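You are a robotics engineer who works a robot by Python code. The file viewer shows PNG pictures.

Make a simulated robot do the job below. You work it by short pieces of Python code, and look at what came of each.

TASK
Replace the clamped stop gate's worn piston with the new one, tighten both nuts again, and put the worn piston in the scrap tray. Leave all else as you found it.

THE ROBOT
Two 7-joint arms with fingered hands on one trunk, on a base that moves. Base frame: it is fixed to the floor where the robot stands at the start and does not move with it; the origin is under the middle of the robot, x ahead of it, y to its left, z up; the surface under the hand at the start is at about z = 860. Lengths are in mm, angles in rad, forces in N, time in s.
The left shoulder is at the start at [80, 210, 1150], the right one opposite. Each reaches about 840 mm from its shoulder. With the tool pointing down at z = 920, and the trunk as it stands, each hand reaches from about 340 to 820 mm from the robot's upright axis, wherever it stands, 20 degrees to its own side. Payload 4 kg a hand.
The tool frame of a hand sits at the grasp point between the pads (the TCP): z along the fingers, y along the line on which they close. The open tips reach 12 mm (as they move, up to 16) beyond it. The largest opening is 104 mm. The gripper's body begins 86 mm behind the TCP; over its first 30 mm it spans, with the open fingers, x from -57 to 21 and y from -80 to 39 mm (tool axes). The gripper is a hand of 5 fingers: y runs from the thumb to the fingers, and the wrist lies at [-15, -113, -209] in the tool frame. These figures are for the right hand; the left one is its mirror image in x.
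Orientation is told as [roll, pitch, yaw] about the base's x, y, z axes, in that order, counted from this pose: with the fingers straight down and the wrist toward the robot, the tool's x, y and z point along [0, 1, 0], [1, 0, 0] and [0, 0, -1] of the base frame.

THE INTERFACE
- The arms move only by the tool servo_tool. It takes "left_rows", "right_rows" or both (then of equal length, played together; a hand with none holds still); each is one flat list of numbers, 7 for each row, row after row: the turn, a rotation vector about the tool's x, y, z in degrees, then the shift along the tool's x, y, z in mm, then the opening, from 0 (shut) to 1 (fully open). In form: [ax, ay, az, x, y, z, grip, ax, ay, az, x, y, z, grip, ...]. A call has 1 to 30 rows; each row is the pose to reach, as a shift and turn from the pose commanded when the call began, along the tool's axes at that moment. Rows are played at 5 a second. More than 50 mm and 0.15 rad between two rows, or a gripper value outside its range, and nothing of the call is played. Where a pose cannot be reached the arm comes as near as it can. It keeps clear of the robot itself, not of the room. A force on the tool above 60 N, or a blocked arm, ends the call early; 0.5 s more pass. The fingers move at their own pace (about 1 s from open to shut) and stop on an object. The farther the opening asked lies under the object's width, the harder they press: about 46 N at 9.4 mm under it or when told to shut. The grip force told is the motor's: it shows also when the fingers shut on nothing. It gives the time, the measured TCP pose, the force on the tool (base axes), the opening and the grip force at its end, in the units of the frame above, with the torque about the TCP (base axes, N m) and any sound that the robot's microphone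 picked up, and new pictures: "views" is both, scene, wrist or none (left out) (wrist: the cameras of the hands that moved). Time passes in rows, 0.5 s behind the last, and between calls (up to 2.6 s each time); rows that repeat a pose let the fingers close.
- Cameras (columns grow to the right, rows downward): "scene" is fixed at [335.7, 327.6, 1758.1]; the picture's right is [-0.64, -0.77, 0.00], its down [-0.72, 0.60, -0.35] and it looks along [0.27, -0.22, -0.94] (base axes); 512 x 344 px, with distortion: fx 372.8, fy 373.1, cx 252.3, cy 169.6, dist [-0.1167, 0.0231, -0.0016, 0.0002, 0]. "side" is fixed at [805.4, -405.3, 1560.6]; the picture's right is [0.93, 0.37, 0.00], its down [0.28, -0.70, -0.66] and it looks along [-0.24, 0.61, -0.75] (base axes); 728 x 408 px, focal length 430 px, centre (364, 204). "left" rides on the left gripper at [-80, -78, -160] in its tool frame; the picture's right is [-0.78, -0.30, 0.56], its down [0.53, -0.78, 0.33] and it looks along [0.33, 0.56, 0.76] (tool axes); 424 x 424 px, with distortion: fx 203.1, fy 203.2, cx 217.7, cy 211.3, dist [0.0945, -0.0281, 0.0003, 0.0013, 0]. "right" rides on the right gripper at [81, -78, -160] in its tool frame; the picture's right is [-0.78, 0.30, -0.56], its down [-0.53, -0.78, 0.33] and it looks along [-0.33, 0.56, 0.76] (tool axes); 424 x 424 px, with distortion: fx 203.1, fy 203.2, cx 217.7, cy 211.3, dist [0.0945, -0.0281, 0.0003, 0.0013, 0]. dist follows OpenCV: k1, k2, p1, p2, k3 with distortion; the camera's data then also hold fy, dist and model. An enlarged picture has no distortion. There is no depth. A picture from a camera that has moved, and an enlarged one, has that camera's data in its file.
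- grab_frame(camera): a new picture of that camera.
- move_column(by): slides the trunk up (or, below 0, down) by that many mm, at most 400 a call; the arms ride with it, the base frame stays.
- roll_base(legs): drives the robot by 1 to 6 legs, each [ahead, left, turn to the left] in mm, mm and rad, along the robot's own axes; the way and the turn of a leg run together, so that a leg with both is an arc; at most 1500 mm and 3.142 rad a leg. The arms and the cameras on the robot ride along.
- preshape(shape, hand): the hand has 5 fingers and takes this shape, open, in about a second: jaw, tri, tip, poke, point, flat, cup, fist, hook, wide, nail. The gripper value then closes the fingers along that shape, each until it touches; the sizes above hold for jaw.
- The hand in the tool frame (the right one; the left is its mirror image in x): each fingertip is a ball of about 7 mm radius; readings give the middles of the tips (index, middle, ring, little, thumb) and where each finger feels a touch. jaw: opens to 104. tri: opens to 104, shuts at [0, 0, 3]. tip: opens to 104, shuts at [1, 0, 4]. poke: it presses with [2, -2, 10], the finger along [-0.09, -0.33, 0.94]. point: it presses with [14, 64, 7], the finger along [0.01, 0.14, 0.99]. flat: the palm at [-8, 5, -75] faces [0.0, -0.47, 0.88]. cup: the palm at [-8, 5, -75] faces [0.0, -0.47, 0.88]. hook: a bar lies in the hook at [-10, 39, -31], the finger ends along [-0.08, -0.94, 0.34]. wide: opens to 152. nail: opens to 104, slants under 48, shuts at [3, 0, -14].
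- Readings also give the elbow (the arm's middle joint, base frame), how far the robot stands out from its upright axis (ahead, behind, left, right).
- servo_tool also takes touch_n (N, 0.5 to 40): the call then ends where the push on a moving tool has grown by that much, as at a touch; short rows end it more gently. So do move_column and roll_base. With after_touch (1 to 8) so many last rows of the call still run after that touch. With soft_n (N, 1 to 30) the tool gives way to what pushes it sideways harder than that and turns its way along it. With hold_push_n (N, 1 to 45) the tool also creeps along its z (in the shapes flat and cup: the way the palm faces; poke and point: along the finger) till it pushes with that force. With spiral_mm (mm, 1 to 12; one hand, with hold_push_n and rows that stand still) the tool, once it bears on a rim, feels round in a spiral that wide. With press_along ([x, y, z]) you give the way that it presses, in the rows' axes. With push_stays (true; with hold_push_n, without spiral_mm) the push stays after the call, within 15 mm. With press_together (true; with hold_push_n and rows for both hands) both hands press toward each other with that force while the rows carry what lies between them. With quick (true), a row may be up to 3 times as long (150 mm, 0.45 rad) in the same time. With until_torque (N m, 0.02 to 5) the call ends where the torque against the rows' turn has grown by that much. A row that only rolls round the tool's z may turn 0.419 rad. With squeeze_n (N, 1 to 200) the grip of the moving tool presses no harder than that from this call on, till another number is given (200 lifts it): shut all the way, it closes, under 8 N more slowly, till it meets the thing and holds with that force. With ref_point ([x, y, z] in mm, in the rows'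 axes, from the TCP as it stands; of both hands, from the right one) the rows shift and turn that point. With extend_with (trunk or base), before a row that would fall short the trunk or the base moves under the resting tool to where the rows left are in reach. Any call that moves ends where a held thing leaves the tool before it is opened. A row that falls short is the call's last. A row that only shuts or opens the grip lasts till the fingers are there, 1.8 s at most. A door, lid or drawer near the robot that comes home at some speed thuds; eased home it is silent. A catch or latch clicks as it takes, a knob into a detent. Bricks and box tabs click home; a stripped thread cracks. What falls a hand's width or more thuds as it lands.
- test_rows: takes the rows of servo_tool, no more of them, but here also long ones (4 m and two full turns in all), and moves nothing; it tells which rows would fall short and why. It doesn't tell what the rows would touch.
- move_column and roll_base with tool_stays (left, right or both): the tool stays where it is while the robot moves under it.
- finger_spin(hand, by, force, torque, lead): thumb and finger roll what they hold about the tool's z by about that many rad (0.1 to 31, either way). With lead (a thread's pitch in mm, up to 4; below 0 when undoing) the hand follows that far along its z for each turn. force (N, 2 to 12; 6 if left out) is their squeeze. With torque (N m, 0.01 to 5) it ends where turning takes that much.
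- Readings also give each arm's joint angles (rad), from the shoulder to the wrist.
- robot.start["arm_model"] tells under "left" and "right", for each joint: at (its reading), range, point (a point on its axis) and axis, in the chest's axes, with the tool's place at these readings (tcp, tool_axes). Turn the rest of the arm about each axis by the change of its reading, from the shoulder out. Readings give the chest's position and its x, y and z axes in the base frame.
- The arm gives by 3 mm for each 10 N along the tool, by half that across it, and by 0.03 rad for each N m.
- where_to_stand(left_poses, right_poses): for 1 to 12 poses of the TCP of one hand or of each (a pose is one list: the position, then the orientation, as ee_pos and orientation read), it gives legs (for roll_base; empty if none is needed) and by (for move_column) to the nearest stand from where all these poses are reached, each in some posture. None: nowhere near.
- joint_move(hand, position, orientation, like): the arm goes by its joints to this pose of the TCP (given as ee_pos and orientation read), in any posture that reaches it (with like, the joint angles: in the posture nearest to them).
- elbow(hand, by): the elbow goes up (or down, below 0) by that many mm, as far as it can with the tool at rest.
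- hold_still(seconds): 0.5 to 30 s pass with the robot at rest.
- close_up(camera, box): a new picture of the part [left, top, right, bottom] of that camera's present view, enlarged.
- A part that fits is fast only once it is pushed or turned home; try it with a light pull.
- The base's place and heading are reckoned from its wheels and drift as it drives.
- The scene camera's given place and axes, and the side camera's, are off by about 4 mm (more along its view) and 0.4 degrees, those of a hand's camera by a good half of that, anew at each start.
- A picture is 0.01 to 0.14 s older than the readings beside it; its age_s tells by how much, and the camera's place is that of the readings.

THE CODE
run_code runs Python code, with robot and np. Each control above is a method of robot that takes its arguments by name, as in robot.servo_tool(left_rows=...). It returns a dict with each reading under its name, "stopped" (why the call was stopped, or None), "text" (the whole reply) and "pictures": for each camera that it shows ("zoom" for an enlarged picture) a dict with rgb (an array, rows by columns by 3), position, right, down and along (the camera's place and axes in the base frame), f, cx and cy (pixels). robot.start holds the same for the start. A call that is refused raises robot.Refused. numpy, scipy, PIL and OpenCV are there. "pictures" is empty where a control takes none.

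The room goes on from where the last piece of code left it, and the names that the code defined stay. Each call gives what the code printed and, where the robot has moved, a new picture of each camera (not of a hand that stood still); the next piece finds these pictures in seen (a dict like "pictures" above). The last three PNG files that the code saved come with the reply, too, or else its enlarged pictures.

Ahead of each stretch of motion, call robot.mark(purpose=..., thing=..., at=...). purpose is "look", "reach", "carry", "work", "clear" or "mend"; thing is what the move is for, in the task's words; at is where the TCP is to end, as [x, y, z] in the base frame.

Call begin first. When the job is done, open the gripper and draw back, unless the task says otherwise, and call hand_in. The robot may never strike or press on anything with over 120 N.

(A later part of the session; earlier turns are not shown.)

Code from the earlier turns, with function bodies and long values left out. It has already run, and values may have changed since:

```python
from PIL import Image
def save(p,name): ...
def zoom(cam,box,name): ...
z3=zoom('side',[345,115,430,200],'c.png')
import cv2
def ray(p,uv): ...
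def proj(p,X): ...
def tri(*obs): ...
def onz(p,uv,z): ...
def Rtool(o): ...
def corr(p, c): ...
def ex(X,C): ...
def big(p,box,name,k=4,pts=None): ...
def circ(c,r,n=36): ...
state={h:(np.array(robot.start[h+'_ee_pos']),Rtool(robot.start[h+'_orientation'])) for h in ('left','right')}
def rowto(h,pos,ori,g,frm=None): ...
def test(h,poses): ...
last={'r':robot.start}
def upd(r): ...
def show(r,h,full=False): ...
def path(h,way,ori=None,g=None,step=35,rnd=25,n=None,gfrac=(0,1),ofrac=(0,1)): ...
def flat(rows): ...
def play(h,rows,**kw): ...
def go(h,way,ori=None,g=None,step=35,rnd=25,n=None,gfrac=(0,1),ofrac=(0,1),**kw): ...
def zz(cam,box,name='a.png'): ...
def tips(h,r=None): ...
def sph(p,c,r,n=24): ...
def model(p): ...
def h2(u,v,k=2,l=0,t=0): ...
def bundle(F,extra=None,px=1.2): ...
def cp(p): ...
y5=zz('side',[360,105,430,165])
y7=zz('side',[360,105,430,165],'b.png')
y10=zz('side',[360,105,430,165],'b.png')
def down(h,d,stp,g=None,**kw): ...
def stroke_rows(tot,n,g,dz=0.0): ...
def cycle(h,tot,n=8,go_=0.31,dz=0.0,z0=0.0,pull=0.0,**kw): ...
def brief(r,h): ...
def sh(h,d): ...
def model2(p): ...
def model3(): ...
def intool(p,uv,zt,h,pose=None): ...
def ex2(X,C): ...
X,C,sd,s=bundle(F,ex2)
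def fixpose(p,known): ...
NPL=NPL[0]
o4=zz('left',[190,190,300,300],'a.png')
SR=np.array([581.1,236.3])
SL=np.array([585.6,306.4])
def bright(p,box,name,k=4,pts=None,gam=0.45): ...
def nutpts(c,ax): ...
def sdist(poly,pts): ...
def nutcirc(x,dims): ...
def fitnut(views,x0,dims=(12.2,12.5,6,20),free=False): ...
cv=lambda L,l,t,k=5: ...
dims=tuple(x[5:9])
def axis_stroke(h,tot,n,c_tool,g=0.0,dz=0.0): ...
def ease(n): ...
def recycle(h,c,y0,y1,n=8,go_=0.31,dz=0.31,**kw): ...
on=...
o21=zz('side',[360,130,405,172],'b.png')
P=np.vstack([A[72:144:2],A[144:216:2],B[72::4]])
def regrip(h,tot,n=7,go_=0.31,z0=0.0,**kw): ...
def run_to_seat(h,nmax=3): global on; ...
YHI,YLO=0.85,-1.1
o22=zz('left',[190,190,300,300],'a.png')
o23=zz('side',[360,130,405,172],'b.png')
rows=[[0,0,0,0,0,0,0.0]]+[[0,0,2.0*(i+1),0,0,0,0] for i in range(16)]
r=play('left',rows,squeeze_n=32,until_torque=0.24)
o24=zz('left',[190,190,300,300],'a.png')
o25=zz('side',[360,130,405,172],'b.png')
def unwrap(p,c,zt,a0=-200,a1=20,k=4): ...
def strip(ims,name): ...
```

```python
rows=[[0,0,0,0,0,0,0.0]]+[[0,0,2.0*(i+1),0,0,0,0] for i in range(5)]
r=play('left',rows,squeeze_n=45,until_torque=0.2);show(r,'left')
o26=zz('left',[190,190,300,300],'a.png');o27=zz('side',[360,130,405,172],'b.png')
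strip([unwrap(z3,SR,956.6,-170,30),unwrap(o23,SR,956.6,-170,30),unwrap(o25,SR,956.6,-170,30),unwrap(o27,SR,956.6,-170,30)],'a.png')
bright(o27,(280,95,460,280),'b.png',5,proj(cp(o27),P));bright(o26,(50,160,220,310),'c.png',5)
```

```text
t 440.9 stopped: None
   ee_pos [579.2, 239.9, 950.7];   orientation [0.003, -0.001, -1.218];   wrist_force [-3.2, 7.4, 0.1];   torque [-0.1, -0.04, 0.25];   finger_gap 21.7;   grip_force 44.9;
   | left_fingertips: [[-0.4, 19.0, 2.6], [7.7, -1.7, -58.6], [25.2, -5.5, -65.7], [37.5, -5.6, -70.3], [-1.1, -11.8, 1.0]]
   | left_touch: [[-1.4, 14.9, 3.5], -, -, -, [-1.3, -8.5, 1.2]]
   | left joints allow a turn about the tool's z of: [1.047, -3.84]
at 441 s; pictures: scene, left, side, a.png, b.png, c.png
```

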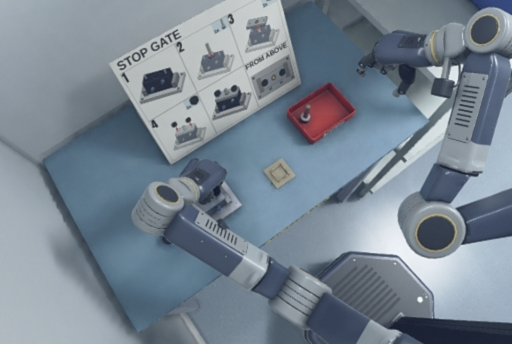

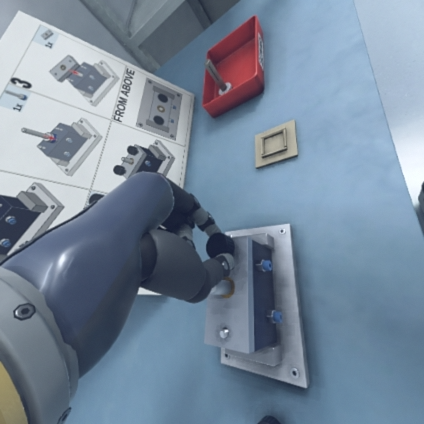

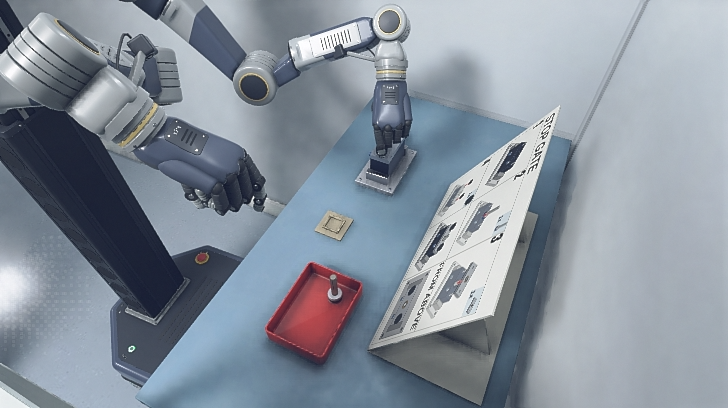

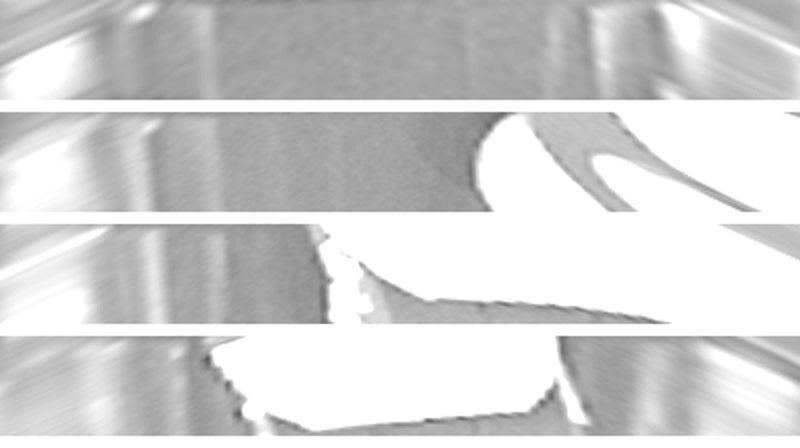

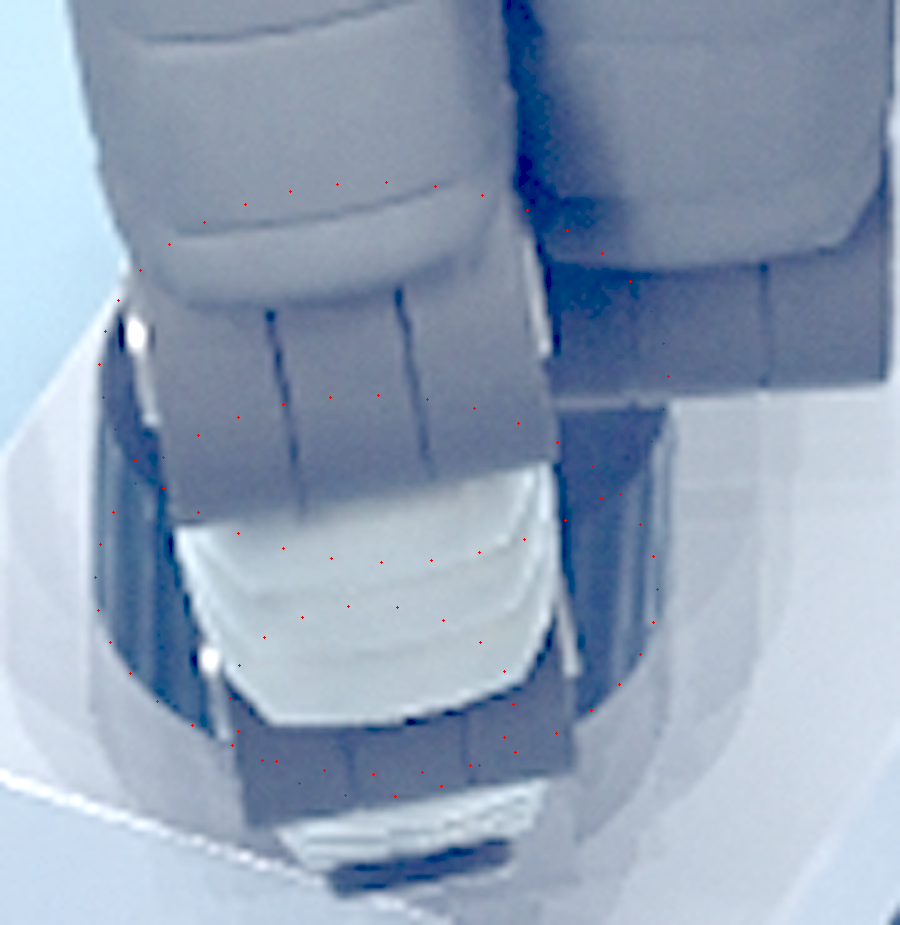

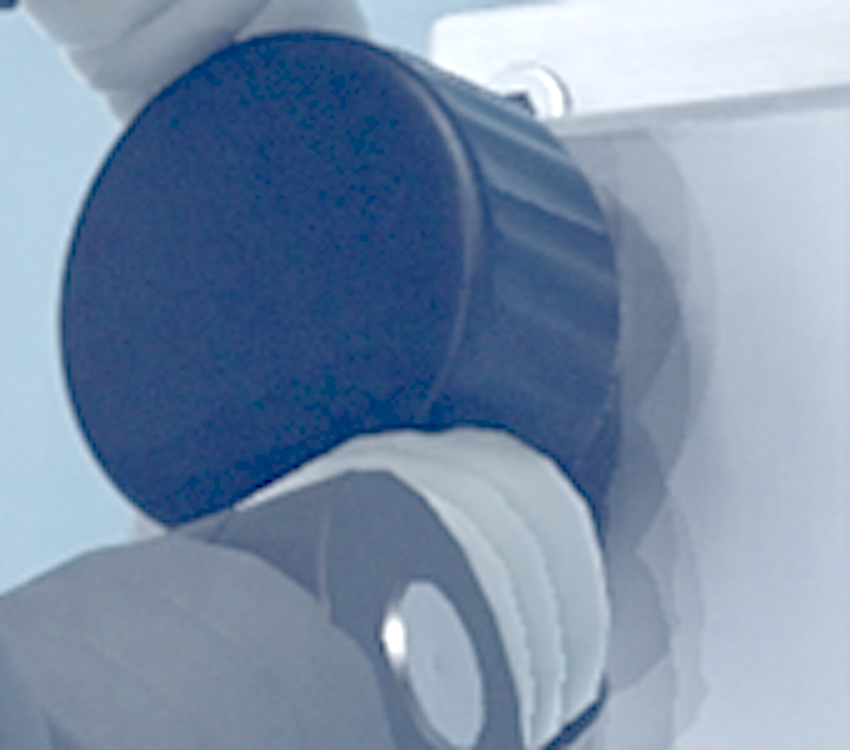

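```python
rows=[[0,0,0,0,0,0,0.29]]+[q[:6]+[0.31] for q in stroke_rows(-1.4,6,0.31,dz=-1.5)]
r=play('left',rows);brief(r,'left')
p1=zz('side',[360,105,430,165],'a.png')
def edges(p,c,zt,d,angs,rad=12.2):
    """sub-pixel offset (px, outward) of the nut's outline from the model circle d below its top"""
    q=cp(p);g=np.asarray(p['rgb']).astype(np.float32).mean(2);out=[]
    for a in np.radians(angs):
        P0=np.array([c[0]+rad*np.cos(a),c[1]+rad*np.sin(a),zt-d]);u=proj(q,P0)[0]
        ys=np.linspace(-5,5,101).astype(np.float32);v=cv2.remap(g,np.full((1,101),u[0],np.float32),(u[1]+ys)[None].astype(np.float32),cv2.INTER_CUBIC)[0]
        lo,hi=v[:15].mean(),v[-15:].mean()
        out.append(np.nan if abs(hi-lo)<25 else 5-10*np.clip((v-lo)/(hi-lo),-0.3,1.3).mean())
    return np.array(out)
for nm,angs,d in (('back rim',np.arange(70,160,8),0.3),('front foot',np.arange(-120,-80,5),13.2),('front foot2',np.arange(-50,-15,5),13.2)):
    print(nm)
    for lab,p in (('y5',y5),('y7',y7),('y10',y10),('now',p1)): print('  ',lab,edges(p,SR,956.6,d,angs))
big(y5,(200,240,350,380),'b.png',5);big(p1,(200,240,350,380),'c.png',5)
strip([unwrap(y5,SR,956.6,-170,30),unwrap(p1,SR,956.6,-170,30)],'a.png')
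```

```text
443.6 None [578.2, 236.8, 954.2] [-0.001, -0.009, 0.172] F [-6.0, 0.9, -0.5] T [-0.01, 0.01, 0.0] 31.7 0.0 [None, None, None, None, [-0.2, -11.8, -0.4]] [218.9, 188.3, 991.0]  
back rim
   y5 [  nan   nan -1.28 -0.1  -0.06 -0.12 -0.06  0.02 -0.05  0.05  0.33  0.36]
   y7 [  nan -0.11 -1.31 -0.15 -0.01 -0.04  0.06  0.09 -0.02  0.02  0.34  0.53]
   y10 [  nan   nan -1.36 -0.02 -0.06 -0.05 -0.    0.14 -0.06  0.11  0.63  0.33]
   now [ 0.83 -0.25 -0.61  0.16  0.44  0.34  0.41  0.51  0.22  0.33  0.75  0.16]
front foot
   y5 [nan nan nan nan nan nan nan nan]
   y7 [-1.9    nan   nan  0.15   nan   nan   nan   nan]
   y10 [-1.81   nan   nan  0.27   nan   nan   nan   nan]
   now [-1.45 -1.31 -1.66 -0.08  0.96   nan   nan   nan]
front foot2
   y5 [nan nan nan nan nan nan nan]
   y7 [nan nan nan nan nan nan nan]
   y10 [nan nan nan nan nan nan nan]
   now [nan nan nan nan nan nan nan]
at 444 s; pictures: scene, left, side, b.png, c.png, a.png
```

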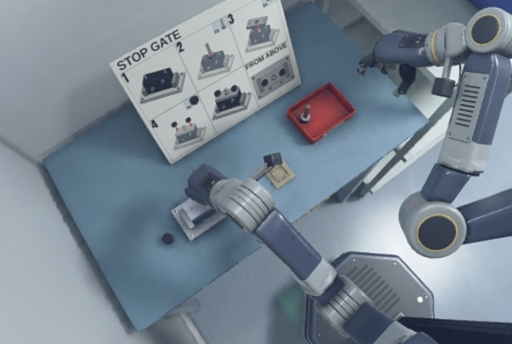

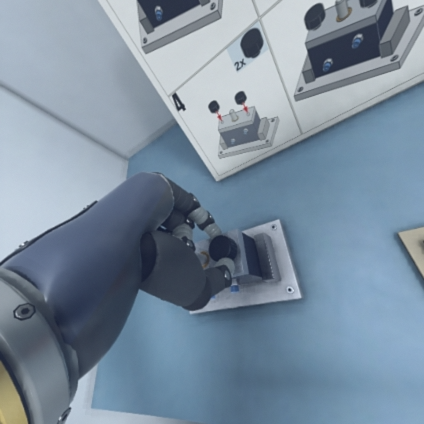

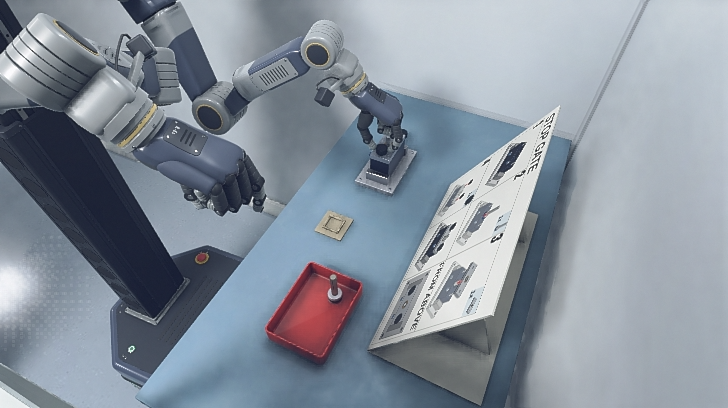

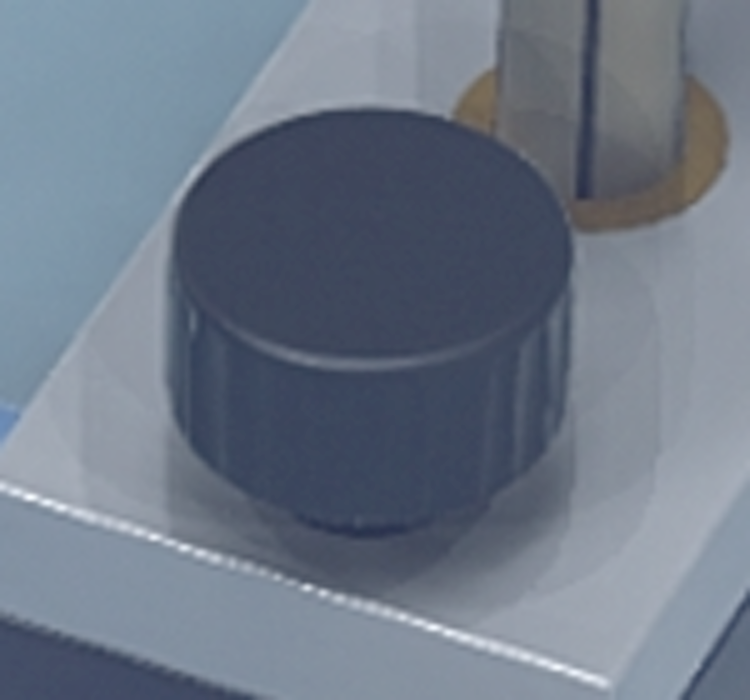

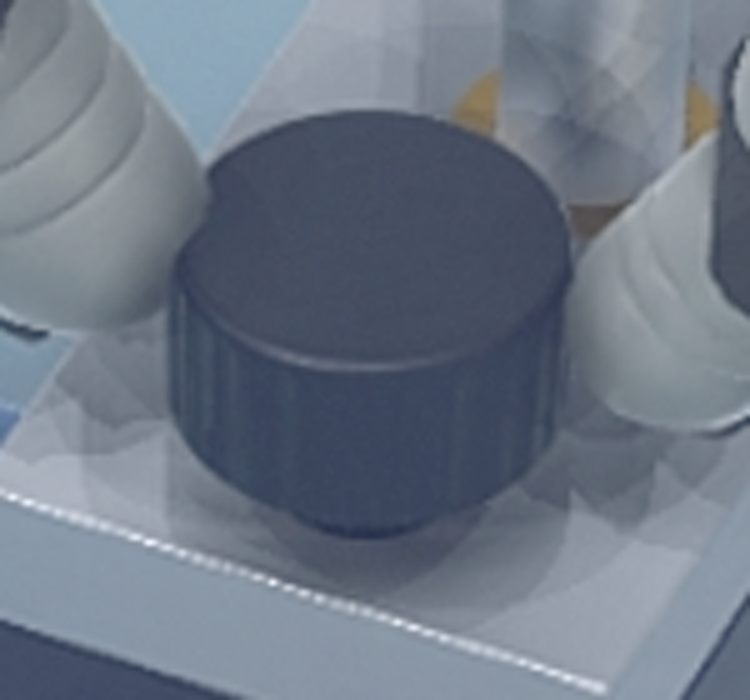

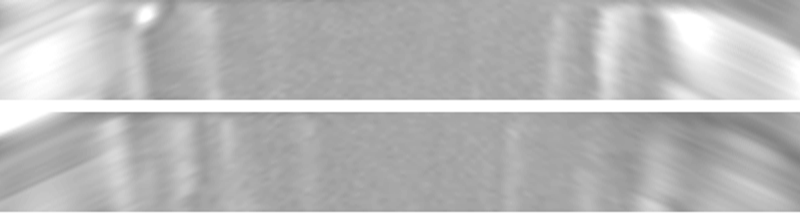

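```python
print(last['r']['left_fingertips'])
robot.mark(purpose='clear',thing='right nut',at=[580,237,990])
r=play('left',[[0,0,0,0,0,0,0.44]]);show(r,'left')
p=state['left'][0]
robot.mark(purpose='reach',thing='left nut',at=[float(NPL[0]),float(NPL[1]),878])
if np.linalg.norm(r['left_wrist_force'])<2.5:
    rows=path('left',[[p[0],p[1],1000],[NPL[0],NPL[1],1000],[NPL[0],NPL[1],878.5]],ori=[0,0,0.2],g=0.38,rnd=35,step=28,gfrac=(0.4,0.8))
    print(len(rows),robot.test_rows(left_rows=flat(rows))['text'].split('\n')[0])
    r=play('left',rows);show(r,'left')
    p2=zz('left',[190,190,300,300],'a.png');p3=zz('side',[360,105,430,165],'b.png')
    for nm,angs,d in (('back rim',np.arange(70,160,8),0.3),):
        for lab,p in (('y5',y5),('now',p3)): print('  ',lab,edges(p,SR,956.6,d,angs))
```

```text
[[0.0, 20.1, 2.5], [7.7, -1.7, -58.6], [25.2, -5.5, -65.7], [37.5, -5.6, -70.3], [-1.0, -17.5, -0.3]]
t 445.4 stopped: None
   ee_pos [579.9, 237.4, 953.4];   orientation [-0.001, -0.007, 0.172];   wrist_force [0.3, -0.2, 0.6];   torque [-0.03, -0.01, -0.03];   finger_gap 45.2;   grip_force 0.0;
   | left_mean force: [-0.96, 0.08, 0.22]
   | left_fingertips: [[-0.7, 29.8, 4.1], [9.8, -3.6, -47.5], [25.9, -7.3, -55.3], [36.5, -8.0, -62.4], [0.1, -30.8, 3.6]]
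   | right_mean force: [-0.14, -0.13, 0.34]
   | left joints allow a turn about the tool's z of: [2.443, -2.443]
14 every row is in reach
t 449.2 stopped: None
   ee_pos [582.2, 386.2, 880.1];   orientation [0.003, -0.001, 0.202];   wrist_force [0.1, -0.1, 0.1];   torque [0.01, 0.01, 0.03];   finger_gap 39.1;   grip_force 0.1;
   | left_fingertips: [[0.3, 27.4, 4.1], [9.8, -3.6, -47.5], [25.9, -7.3, -55.3], [35.9, -8.4, -61.4], [-0.2, -28.3, 3.0]]
   | left joints allow a turn about the tool's z of: [1.571, -2.094]
   y5 [  nan   nan -1.28 -0.1  -0.06 -0.12 -0.06  0.02 -0.05  0.05  0.33  0.36]
   now [ 0.3    nan -1.01  0.12  0.04  0.22  0.23  0.44  0.33  0.25  0.45  0.69]
at 449 s; pictures: scene, left, side, a.png, b.png
```

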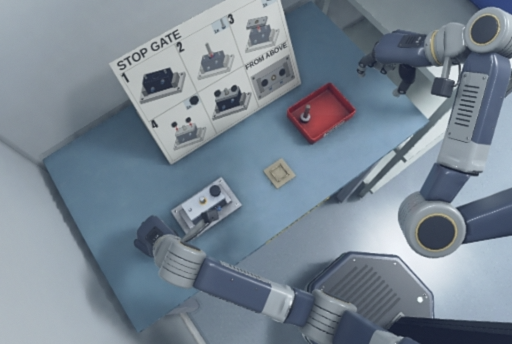

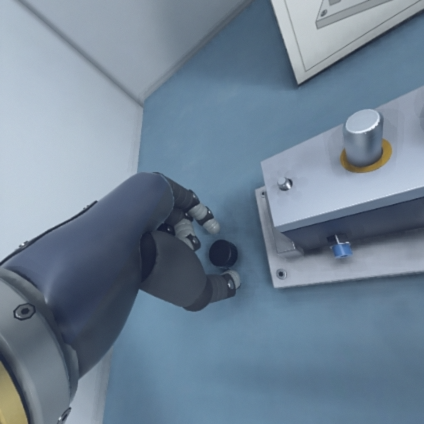

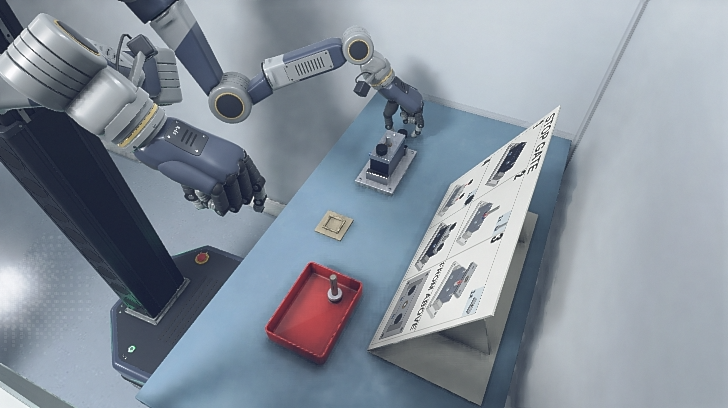

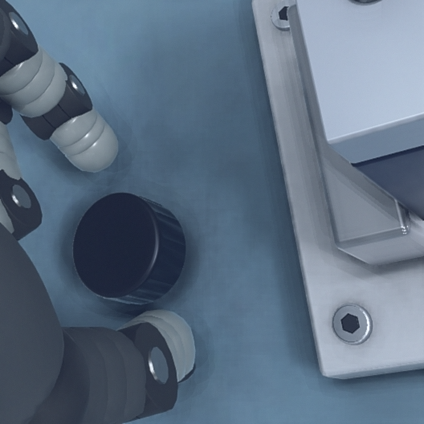

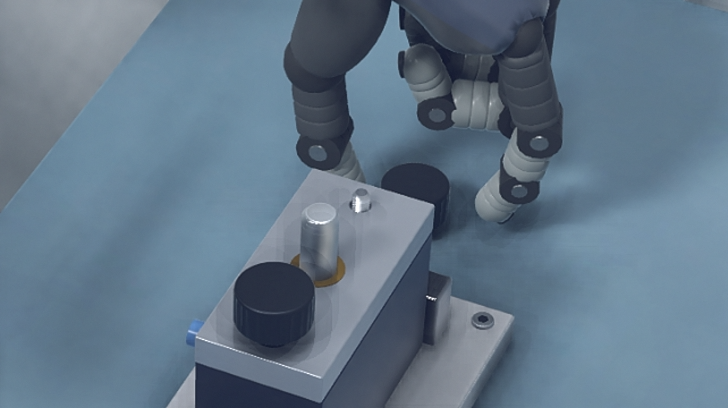

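```python
zt=state['left'][0][2]-881.2
a=intool(p2,(115,245),zt,'left');b=intool(o4,(118,232),878.4-881.2,'left');print(a,b,state['left'][1].T@(NPL-state['left'][0]))
d=[float(a[0]-b[0]),float(a[1]-b[1]),1.7]
r=play('left',[[0,0,0]+d+[0.33],[0,0,0]+d+[0.27],[0,0,0]+d+[0.0],[0,0,0]+d+[0.0]],squeeze_n=7.5);show(r,'left')
nutG=(state['left'][0].copy(),list(r['left_orientation']))
p4=zz('left',[190,190,300,300],'a.png')
if r.get('left_touch') is not None and 14<r['left_finger_gap']<26:
    p=state['left'][0]
    robot.mark(purpose='carry',thing='left nut',at=[*SL,957])
    rows=path('left',[p+[0,0,112],[*SL,990],[*SL,963]],ori=[nutG[1][0],nutG[1][1],0.85],g=0,rnd=30,step=24,ofrac=(0.3,0.95))
    print(len(rows),robot.test_rows(left_rows=flat(rows))['text'].split('\n')[0])
    r=play('left',rows,squeeze_n=8);show(r,'left');print(r['left_joint angles'],r['left_elbow'])
    p5=zz('left',[190,190,300,300],'a.png');p6=zz('side',[372,112,417,154],'b.png')
    big(p5,(0,0,424,424),'c.png',2);bright(p5,(50,150,220,310),'a.png',5);bright(p6,(280,75,460,260),'b.png',5)
```

```text
[ 0.6  -0.68 -1.1 ] [38.15  2.95 -2.8 ] [ 1.61 -1.04 -1.18]
t 451.7 stopped: None
   ee_pos [585.5, 349.7, 878.0];   orientation [0.007, 0.001, 0.204];   wrist_force [-0.3, 2.5, 1.6];   torque [0.03, 0.02, 0.01];   finger_gap 10.7;   grip_force 0.1;
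   | left_mean force: [-0.86, 3.17, 2.04]
   | left_fingertips: [[-2.2, 6.1, 1.6], [8.8, -3.2, -58.2], [24.5, -4.5, -66.4], [37.5, -5.9, -70.5], [1.3, -4.8, 0.8]]
   | right_mean force: [-0.01, -0.13, 0.04]
   | left joints allow a turn about the tool's z of: [1.745, -2.094]
at 452 s; pictures: scene, left, side, a.png
```

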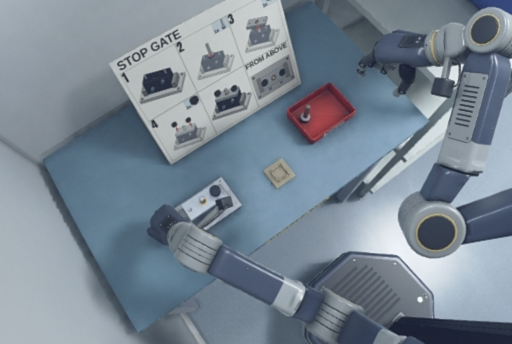

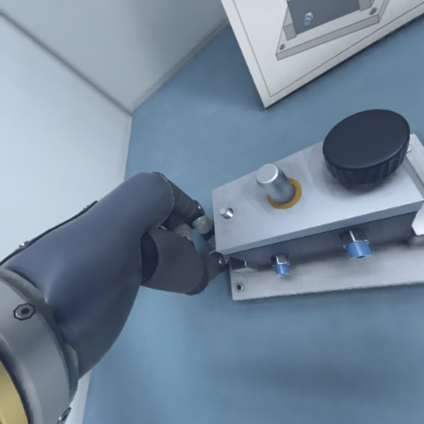

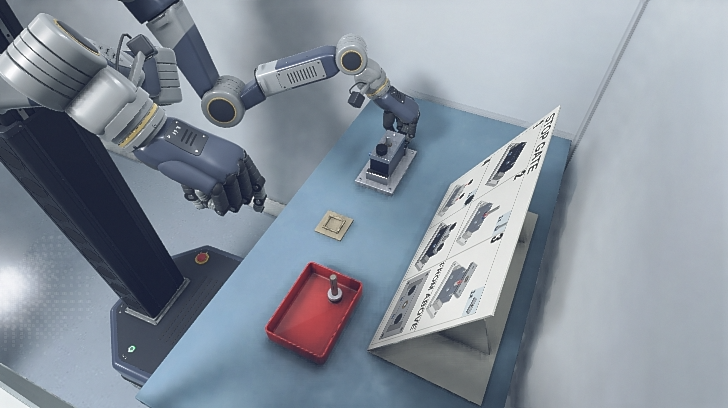

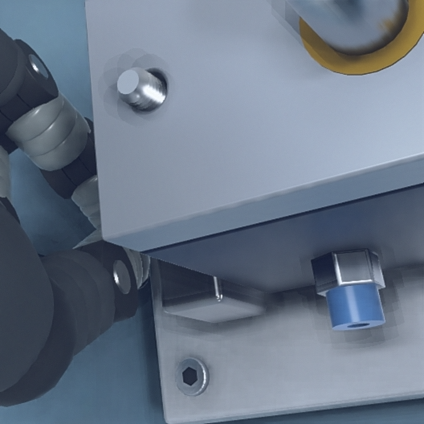

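```python
print(last['r']['text'])
e1=zz('side',[372,100,432,155],'a.png');e2=zz('scene',[135,195,205,265],'b.png');e3=zz('left',[150,170,270,320],'c.png')
print(proj(cp(e1),NPL),proj(cp(e2),NPL),proj(cp(e3),NPL))
```

```text
clock: 451.7
left_ee_pos: [585.5, 349.7, 878.0]
left_orientation: [0.007, 0.001, 0.204]
left_wrist_force: [-0.3, 2.5, 1.6]
left_mean force: [-0.86, 3.17, 2.04]
left_torque: [0.03, 0.02, 0.01]
left_finger_gap: 10.7
left_grip_force: 0.1
left_shape: tip
left_fingertips: [[-2.2, 6.1, 1.6], [8.8, -3.2, -58.2], [24.5, -4.5, -66.4], [37.5, -5.9, -70.5], [1.3, -4.8, 0.8]]
left_joint angles: [0.11, 0.525, 0.314, 1.36, -0.024, -1.225, -0.234]
left_elbow: [213.8, 218.8, 985.0]
right_ee_pos: [496.7, -128.4, 1129.2]
right_orientation: [-0.002, -0.009, 0.3]
right_wrist_force: [0.0, 0.6, -0.3]
right_mean force: [-0.01, -0.13, 0.04]
right_torque: [0.0, 0.0, -0.03]
right_finger_gap: 61.8
right_grip_force: 0.1
right_shape: tip
right_fingertips: [[-0.3, 38.2, 3.9], [-8.6, -4.4, -46.2], [-25.3, -7.2, -54.6], [-36.5, -8.1, -62.2], [0.1, -39.5, 2.5]]
right_joint angles: [-0.894, 1.316, 1.021, 1.883, -0.843, -1.827, -0.918]
right_elbow: [248.4, 24.9, 1168.8]
left joints allow a turn about the tool's z of: [1.745, -2.094]
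trunk travel left (down, up): [-629.0, 211.0]
robot x, y, heading: [-1.9, 1.9, -0.002]
stands out: [627.0, 270.0, 415.0, 299.0]
chest position: [3.8, 1.9, 1255.4]
chest axes: [[1.0, 0.0, -0.0024], [0.0, 1.0, -0.0012], [0.0024, 0.0012, 1.0]]
[[367.51 237.53]] [[245.25 211.36]] [[150.91 277.64]]
at 452 s; pictures: a.png, b.png, c.png
```

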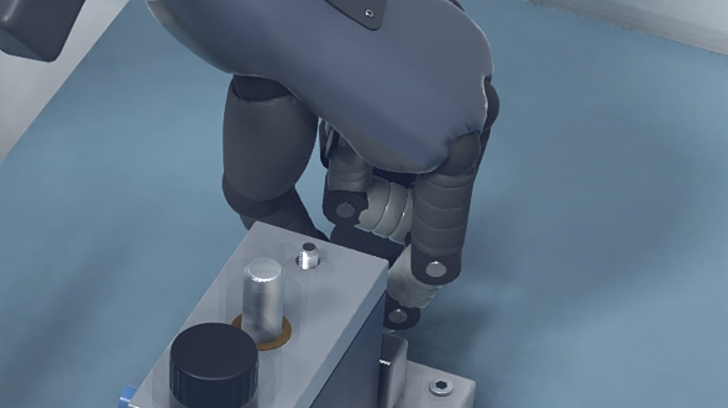

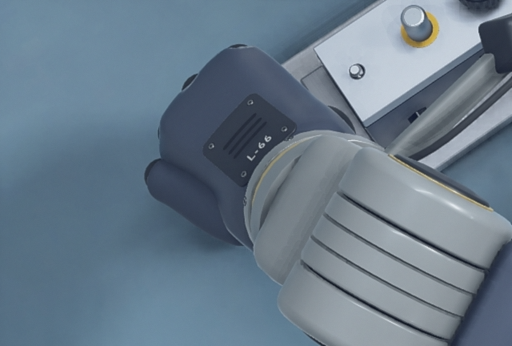

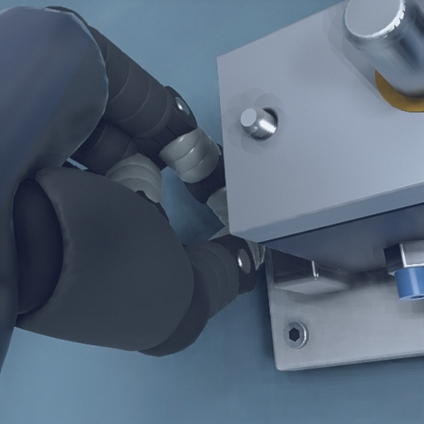

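```python
robot.mark(purpose='mend',thing='left nut',at=[float(NPL[0]),float(NPL[1]),878.3])
ori=[0.003,0.0,0.2];tg=np.array([NPL[0]-0.3,NPL[1]+0.3,878.6]);p=state['left'][0];p1_=p+[-1,6,1.5]
rows=[rowto('left',p1_,ori,0.15),rowto('left',p1_,ori,0.42)]+[rowto('left',p1_+(tg-p1_)*u,ori,0.42) for u in (0.25,0.65,1.0)]
r=play('left',rows);show(r,'left')
p2b=zz('left',[190,190,300,300],'a.png');e4=zz('side',[380,105,430,150],'b.png')
print('reference',intool(o4,(118,232),-2.8,'left',(np.array([577.5,428.0,878.4]),Rtool([0.001,0.002,0.2]))))
```

```text
t 453.6 stopped: None
   ee_pos [581.4, 388.4, 878.2];   orientation [-0.004, 0.003, 0.196];   wrist_force [0.6, 1.0, 0.1];   torque [-0.02, 0.01, 0.0];   finger_gap 45.8;   grip_force 0.0;
   | left_fingertips: [[0.0, 28.6, 3.8], [7.5, -3.6, -47.3], [24.9, -6.6, -54.6], [35.3, -8.1, -61.5], [0.6, -31.7, 2.9]]
   | left joints allow a turn about the tool's z of: [1.571, -2.094]
reference [-2.8   0.05 -2.8 ]
at 454 s; pictures: scene, left, side, a.png, b.png
```

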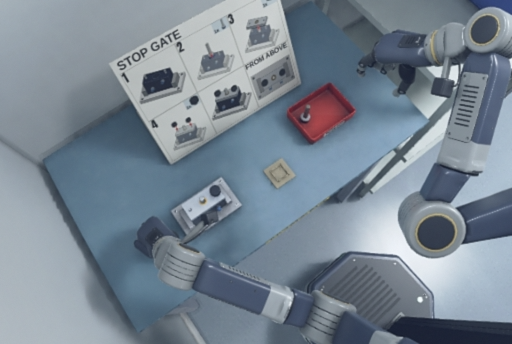

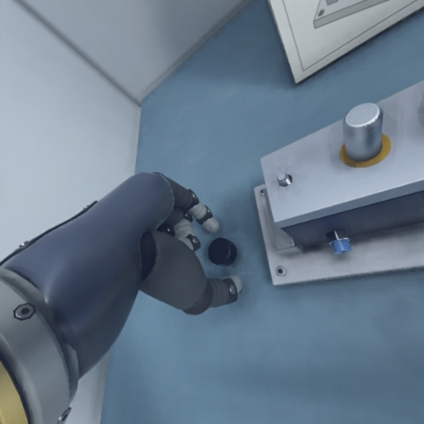

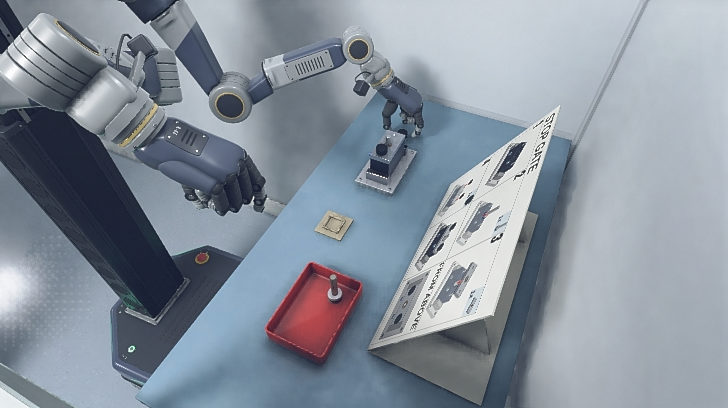

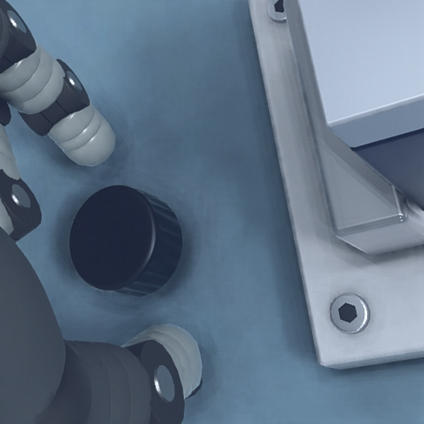

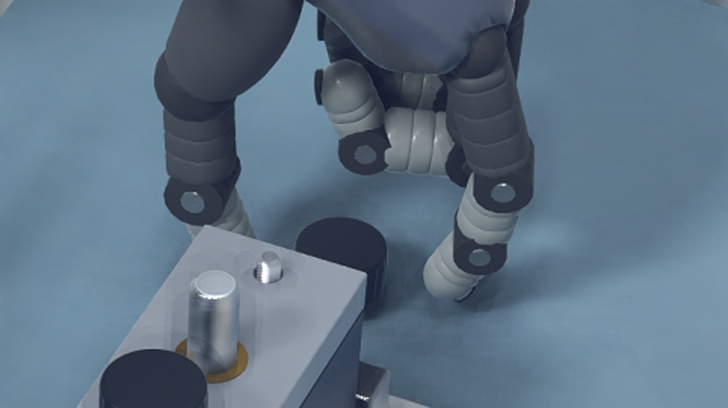

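```python
print(intool(p2b,(112,238),state['left'][0][2]-881.2,'left'))
robot.mark(purpose='reach',thing='left nut',at=[581.4,388.4,878.2])
r=play('left',[[0,0,0,0,0,0,0.28],[0,0,0,0,0,0,0.0],[0,0,0,0,0,0,0.0]],squeeze_n=7.5);show(r,'left')
nutG=(state['left'][0].copy(),list(r['left_orientation']))
p4=zz('left',[190,190,300,300],'a.png')
if r.get('left_touch') is not None and 14<r['left_finger_gap']<26:
    p=state['left'][0]
    robot.mark(purpose='carry',thing='left nut',at=[*SL,957])
    rows=path('left',[p+[0,0,112],[*SL,990],[*SL,963]],ori=[nutG[1][0],nutG[1][1],0.85],g=0,rnd=30,step=24,ofrac=(0.3,0.95))
    print(len(rows),robot.test_rows(left_rows=flat(rows))['text'].split('\n')[0])
    r=play('left',rows,squeeze_n=8);show(r,'left');print(r['left_joint angles'],r['left_elbow'])
    p5=zz('left',[190,190,300,300],'a.png');p6=zz('side',[372,112,417,154],'b.png')
    big(p5,(0,0,424,424),'c.png',2);bright(p5,(50,150,220,310),'a.png',5);bright(p6,(280,75,460,260),'b.png',5)
```

```text
[-1.71 -1.73 -3.  ]
t 455.9 stopped: None
   ee_pos [581.8, 388.3, 878.0];   orientation [-0.004, 0.003, 0.196];   wrist_force [-0.5, 0.0, 0.6];   torque [-0.01, 0.0, 0.03];   finger_gap 21.2;   grip_force 8.0;
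   | left_mean force: [0.09, 0.04, 0.07]
   | left_fingertips: [[-1.7, 15.1, 3.7], [8.3, -3.7, -53.1], [25.3, -7.0, -60.7], [36.0, -8.2, -66.6], [-0.3, -17.7, 2.1]]
   | left_touch: [[-0.1, 11.9, 2.0], -, -, -, [0.5, -12.4, 2.1]]
   | right_mean force: [0.01, 0.07, 0.01]
   | left joints allow a turn about the tool's z of: [1.571, -2.094]
11 every row is in reach
t 458.5 stopped: None
   ee_pos [584.6, 303.8, 964.1];   orientation [-0.005, -0.001, 0.85];   wrist_force [0.3, -0.2, 0.0];   torque [-0.04, -0.03, 0.02];   finger_gap 19.1;   grip_force 8.1;
   | left_fingertips: [[-0.4, 14.2, 3.9], [8.0, -1.7, -58.8], [25.0, -4.2, -66.3], [37.1, -5.9, -71.0], [0.3, -17.3, 2.3]]
   | left_touch: [[-0.2, 11.6, 3.2], -, -, -, [0.1, -12.8, 2.3]]
   | left joints allow a turn about the tool's z of: [2.793, -1.745]
[-0.127, 0.672, 0.258, 1.45, -0.569, -1.562, 0.578] [248.1, 184.6, 1006.1]
at 458 s; pictures: scene, left, side, c.png, a.png, b.png
```

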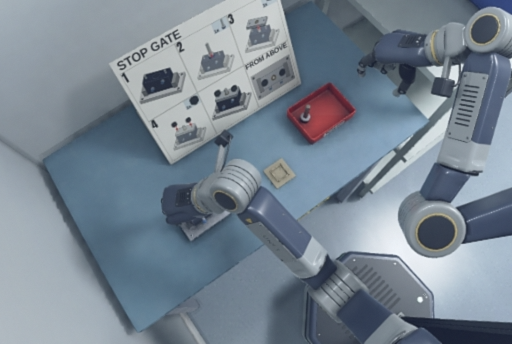

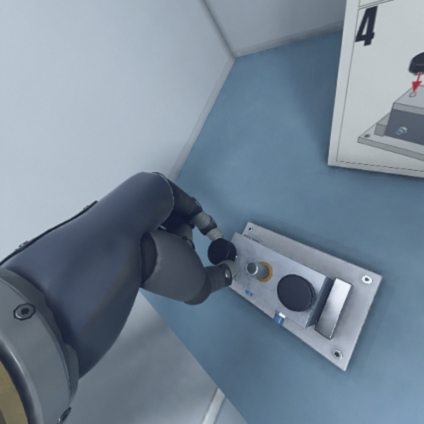

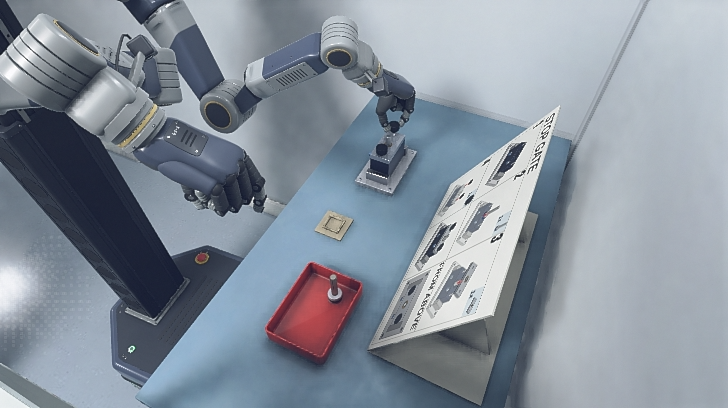

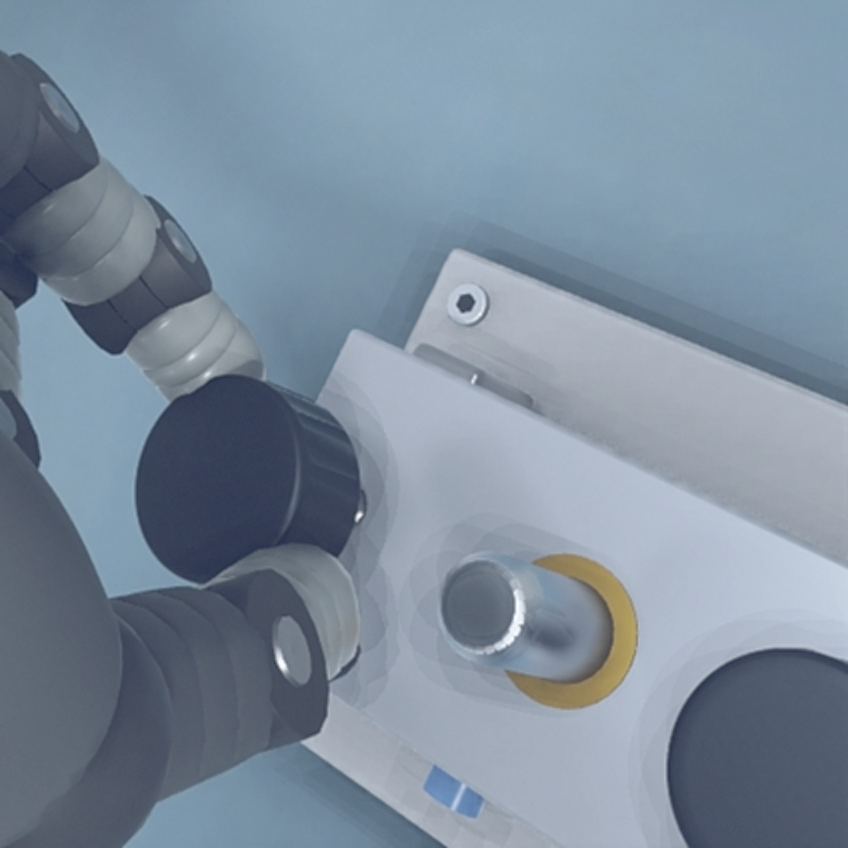

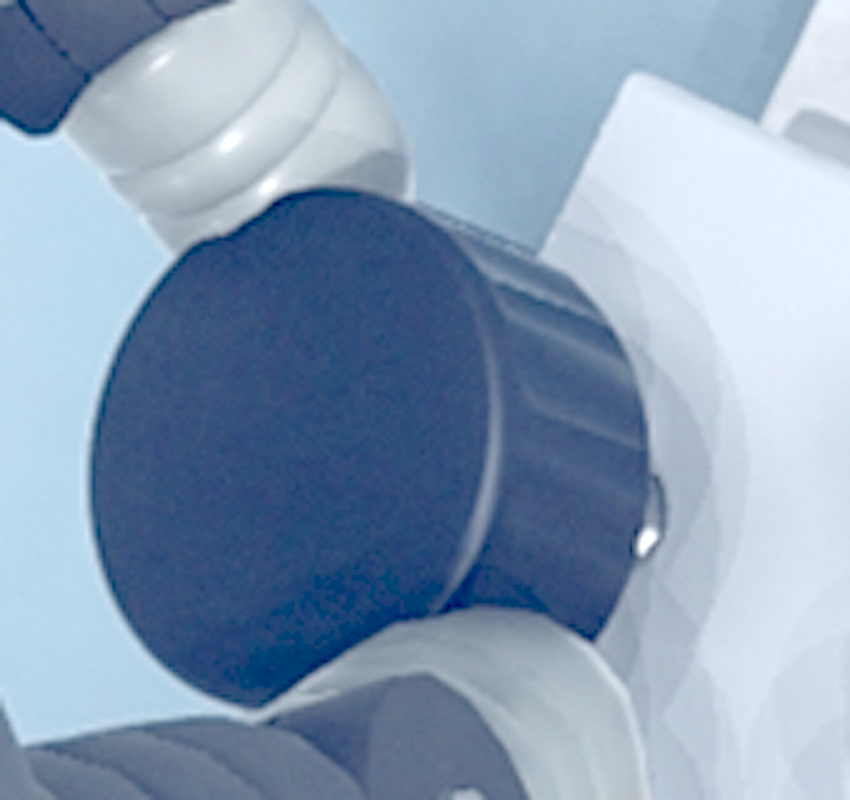

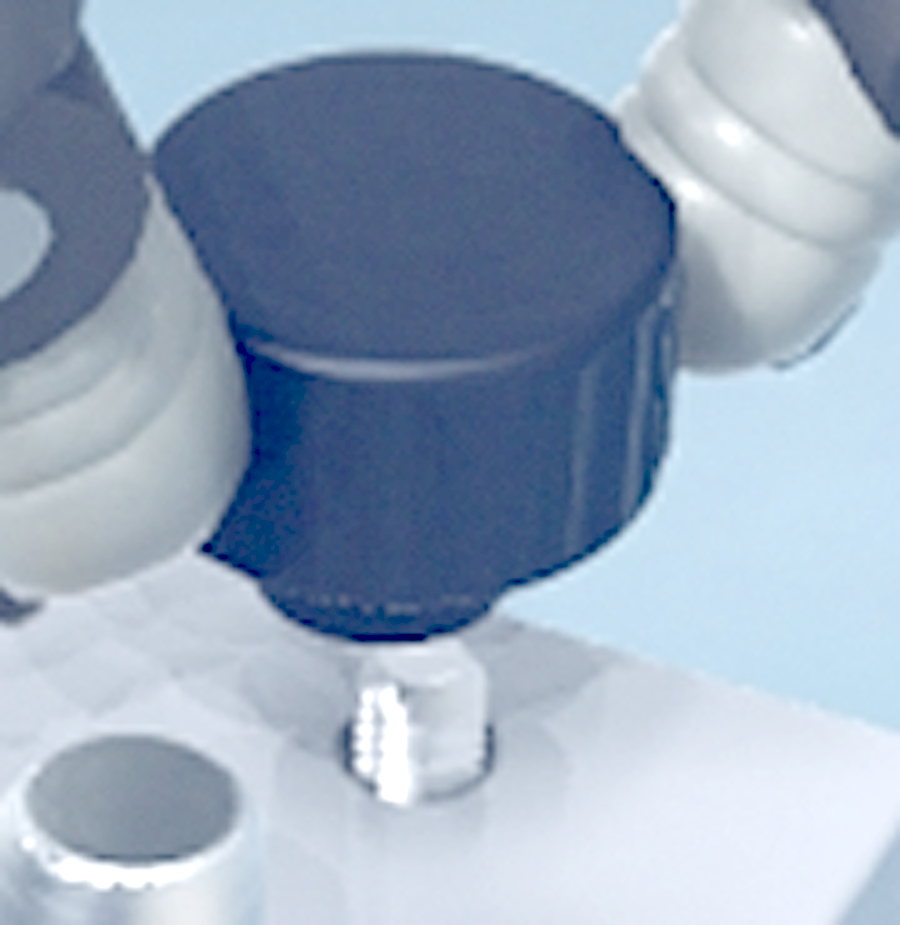

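```python
p7=zz('left',[290,250,400,360],'c.png');big(p7,(0,0,424,424),'c.png',2)
q5,e=fixpose(p5,{'scrFL':h2(466,303),'covFL':h2(354,329),'rod':h2(480,605),'bush':h2(566,631)});print(e)
V3=[(cp(p6),cv([(152,160),(200,105),(280,64),(380,48),(470,55),(550,82),(610,118),(672,200),(680,250),(672,430),(655,495),(610,545),(540,578),(488,612),(440,638),(380,643),(320,632),(275,603),(230,562),(203,550)],280,75),cv([(290,358),(380,372),(460,370),(540,352)],280,75)),
(q5,cv([(88,470),(100,380),(135,305),(175,258),(330,187),(400,200),(470,228),(545,262),(605,315),(640,390),(650,460),(635,560),(598,635),(98,560),(130,630),(190,688),(250,708)],50,150),cv([(485,340),(496,420),(487,500),(455,585)],50,150))]
x3,e=fitnut(V3,np.array([584.,305,967]),dims);A,B,_,nb,na=nutcirc(x3,dims);print(x3,e,nb,np.round(na,3).tolist())
P=np.vstack([A[72:144:2],A[144:216:2],B[72::4]])
bright(p5,(50,150,220,310),'a.png',5,proj(q5,P));bright(p6,(280,75,460,260),'b.png',5,np.vstack([proj(cp(p6),P),proj(cp(p6),circ([*SL,936.2],3.6,12)),proj(cp(p6),circ(X['studL'],1.9,8))]))
```

```text
[-0.49  0.1   0.15 -0.51 -0.18 -0.31  1.23 -0.1  -1.67  0.65  1.21 -0.46 -0.8   0.02]
[584.15 304.61 968.45  -0.03   0.03] 0.15920096353315505 [584.67 304.01 948.63] [-0.026, 0.03, 0.999]
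at 458 s; pictures: c.png, a.png, b.png
```

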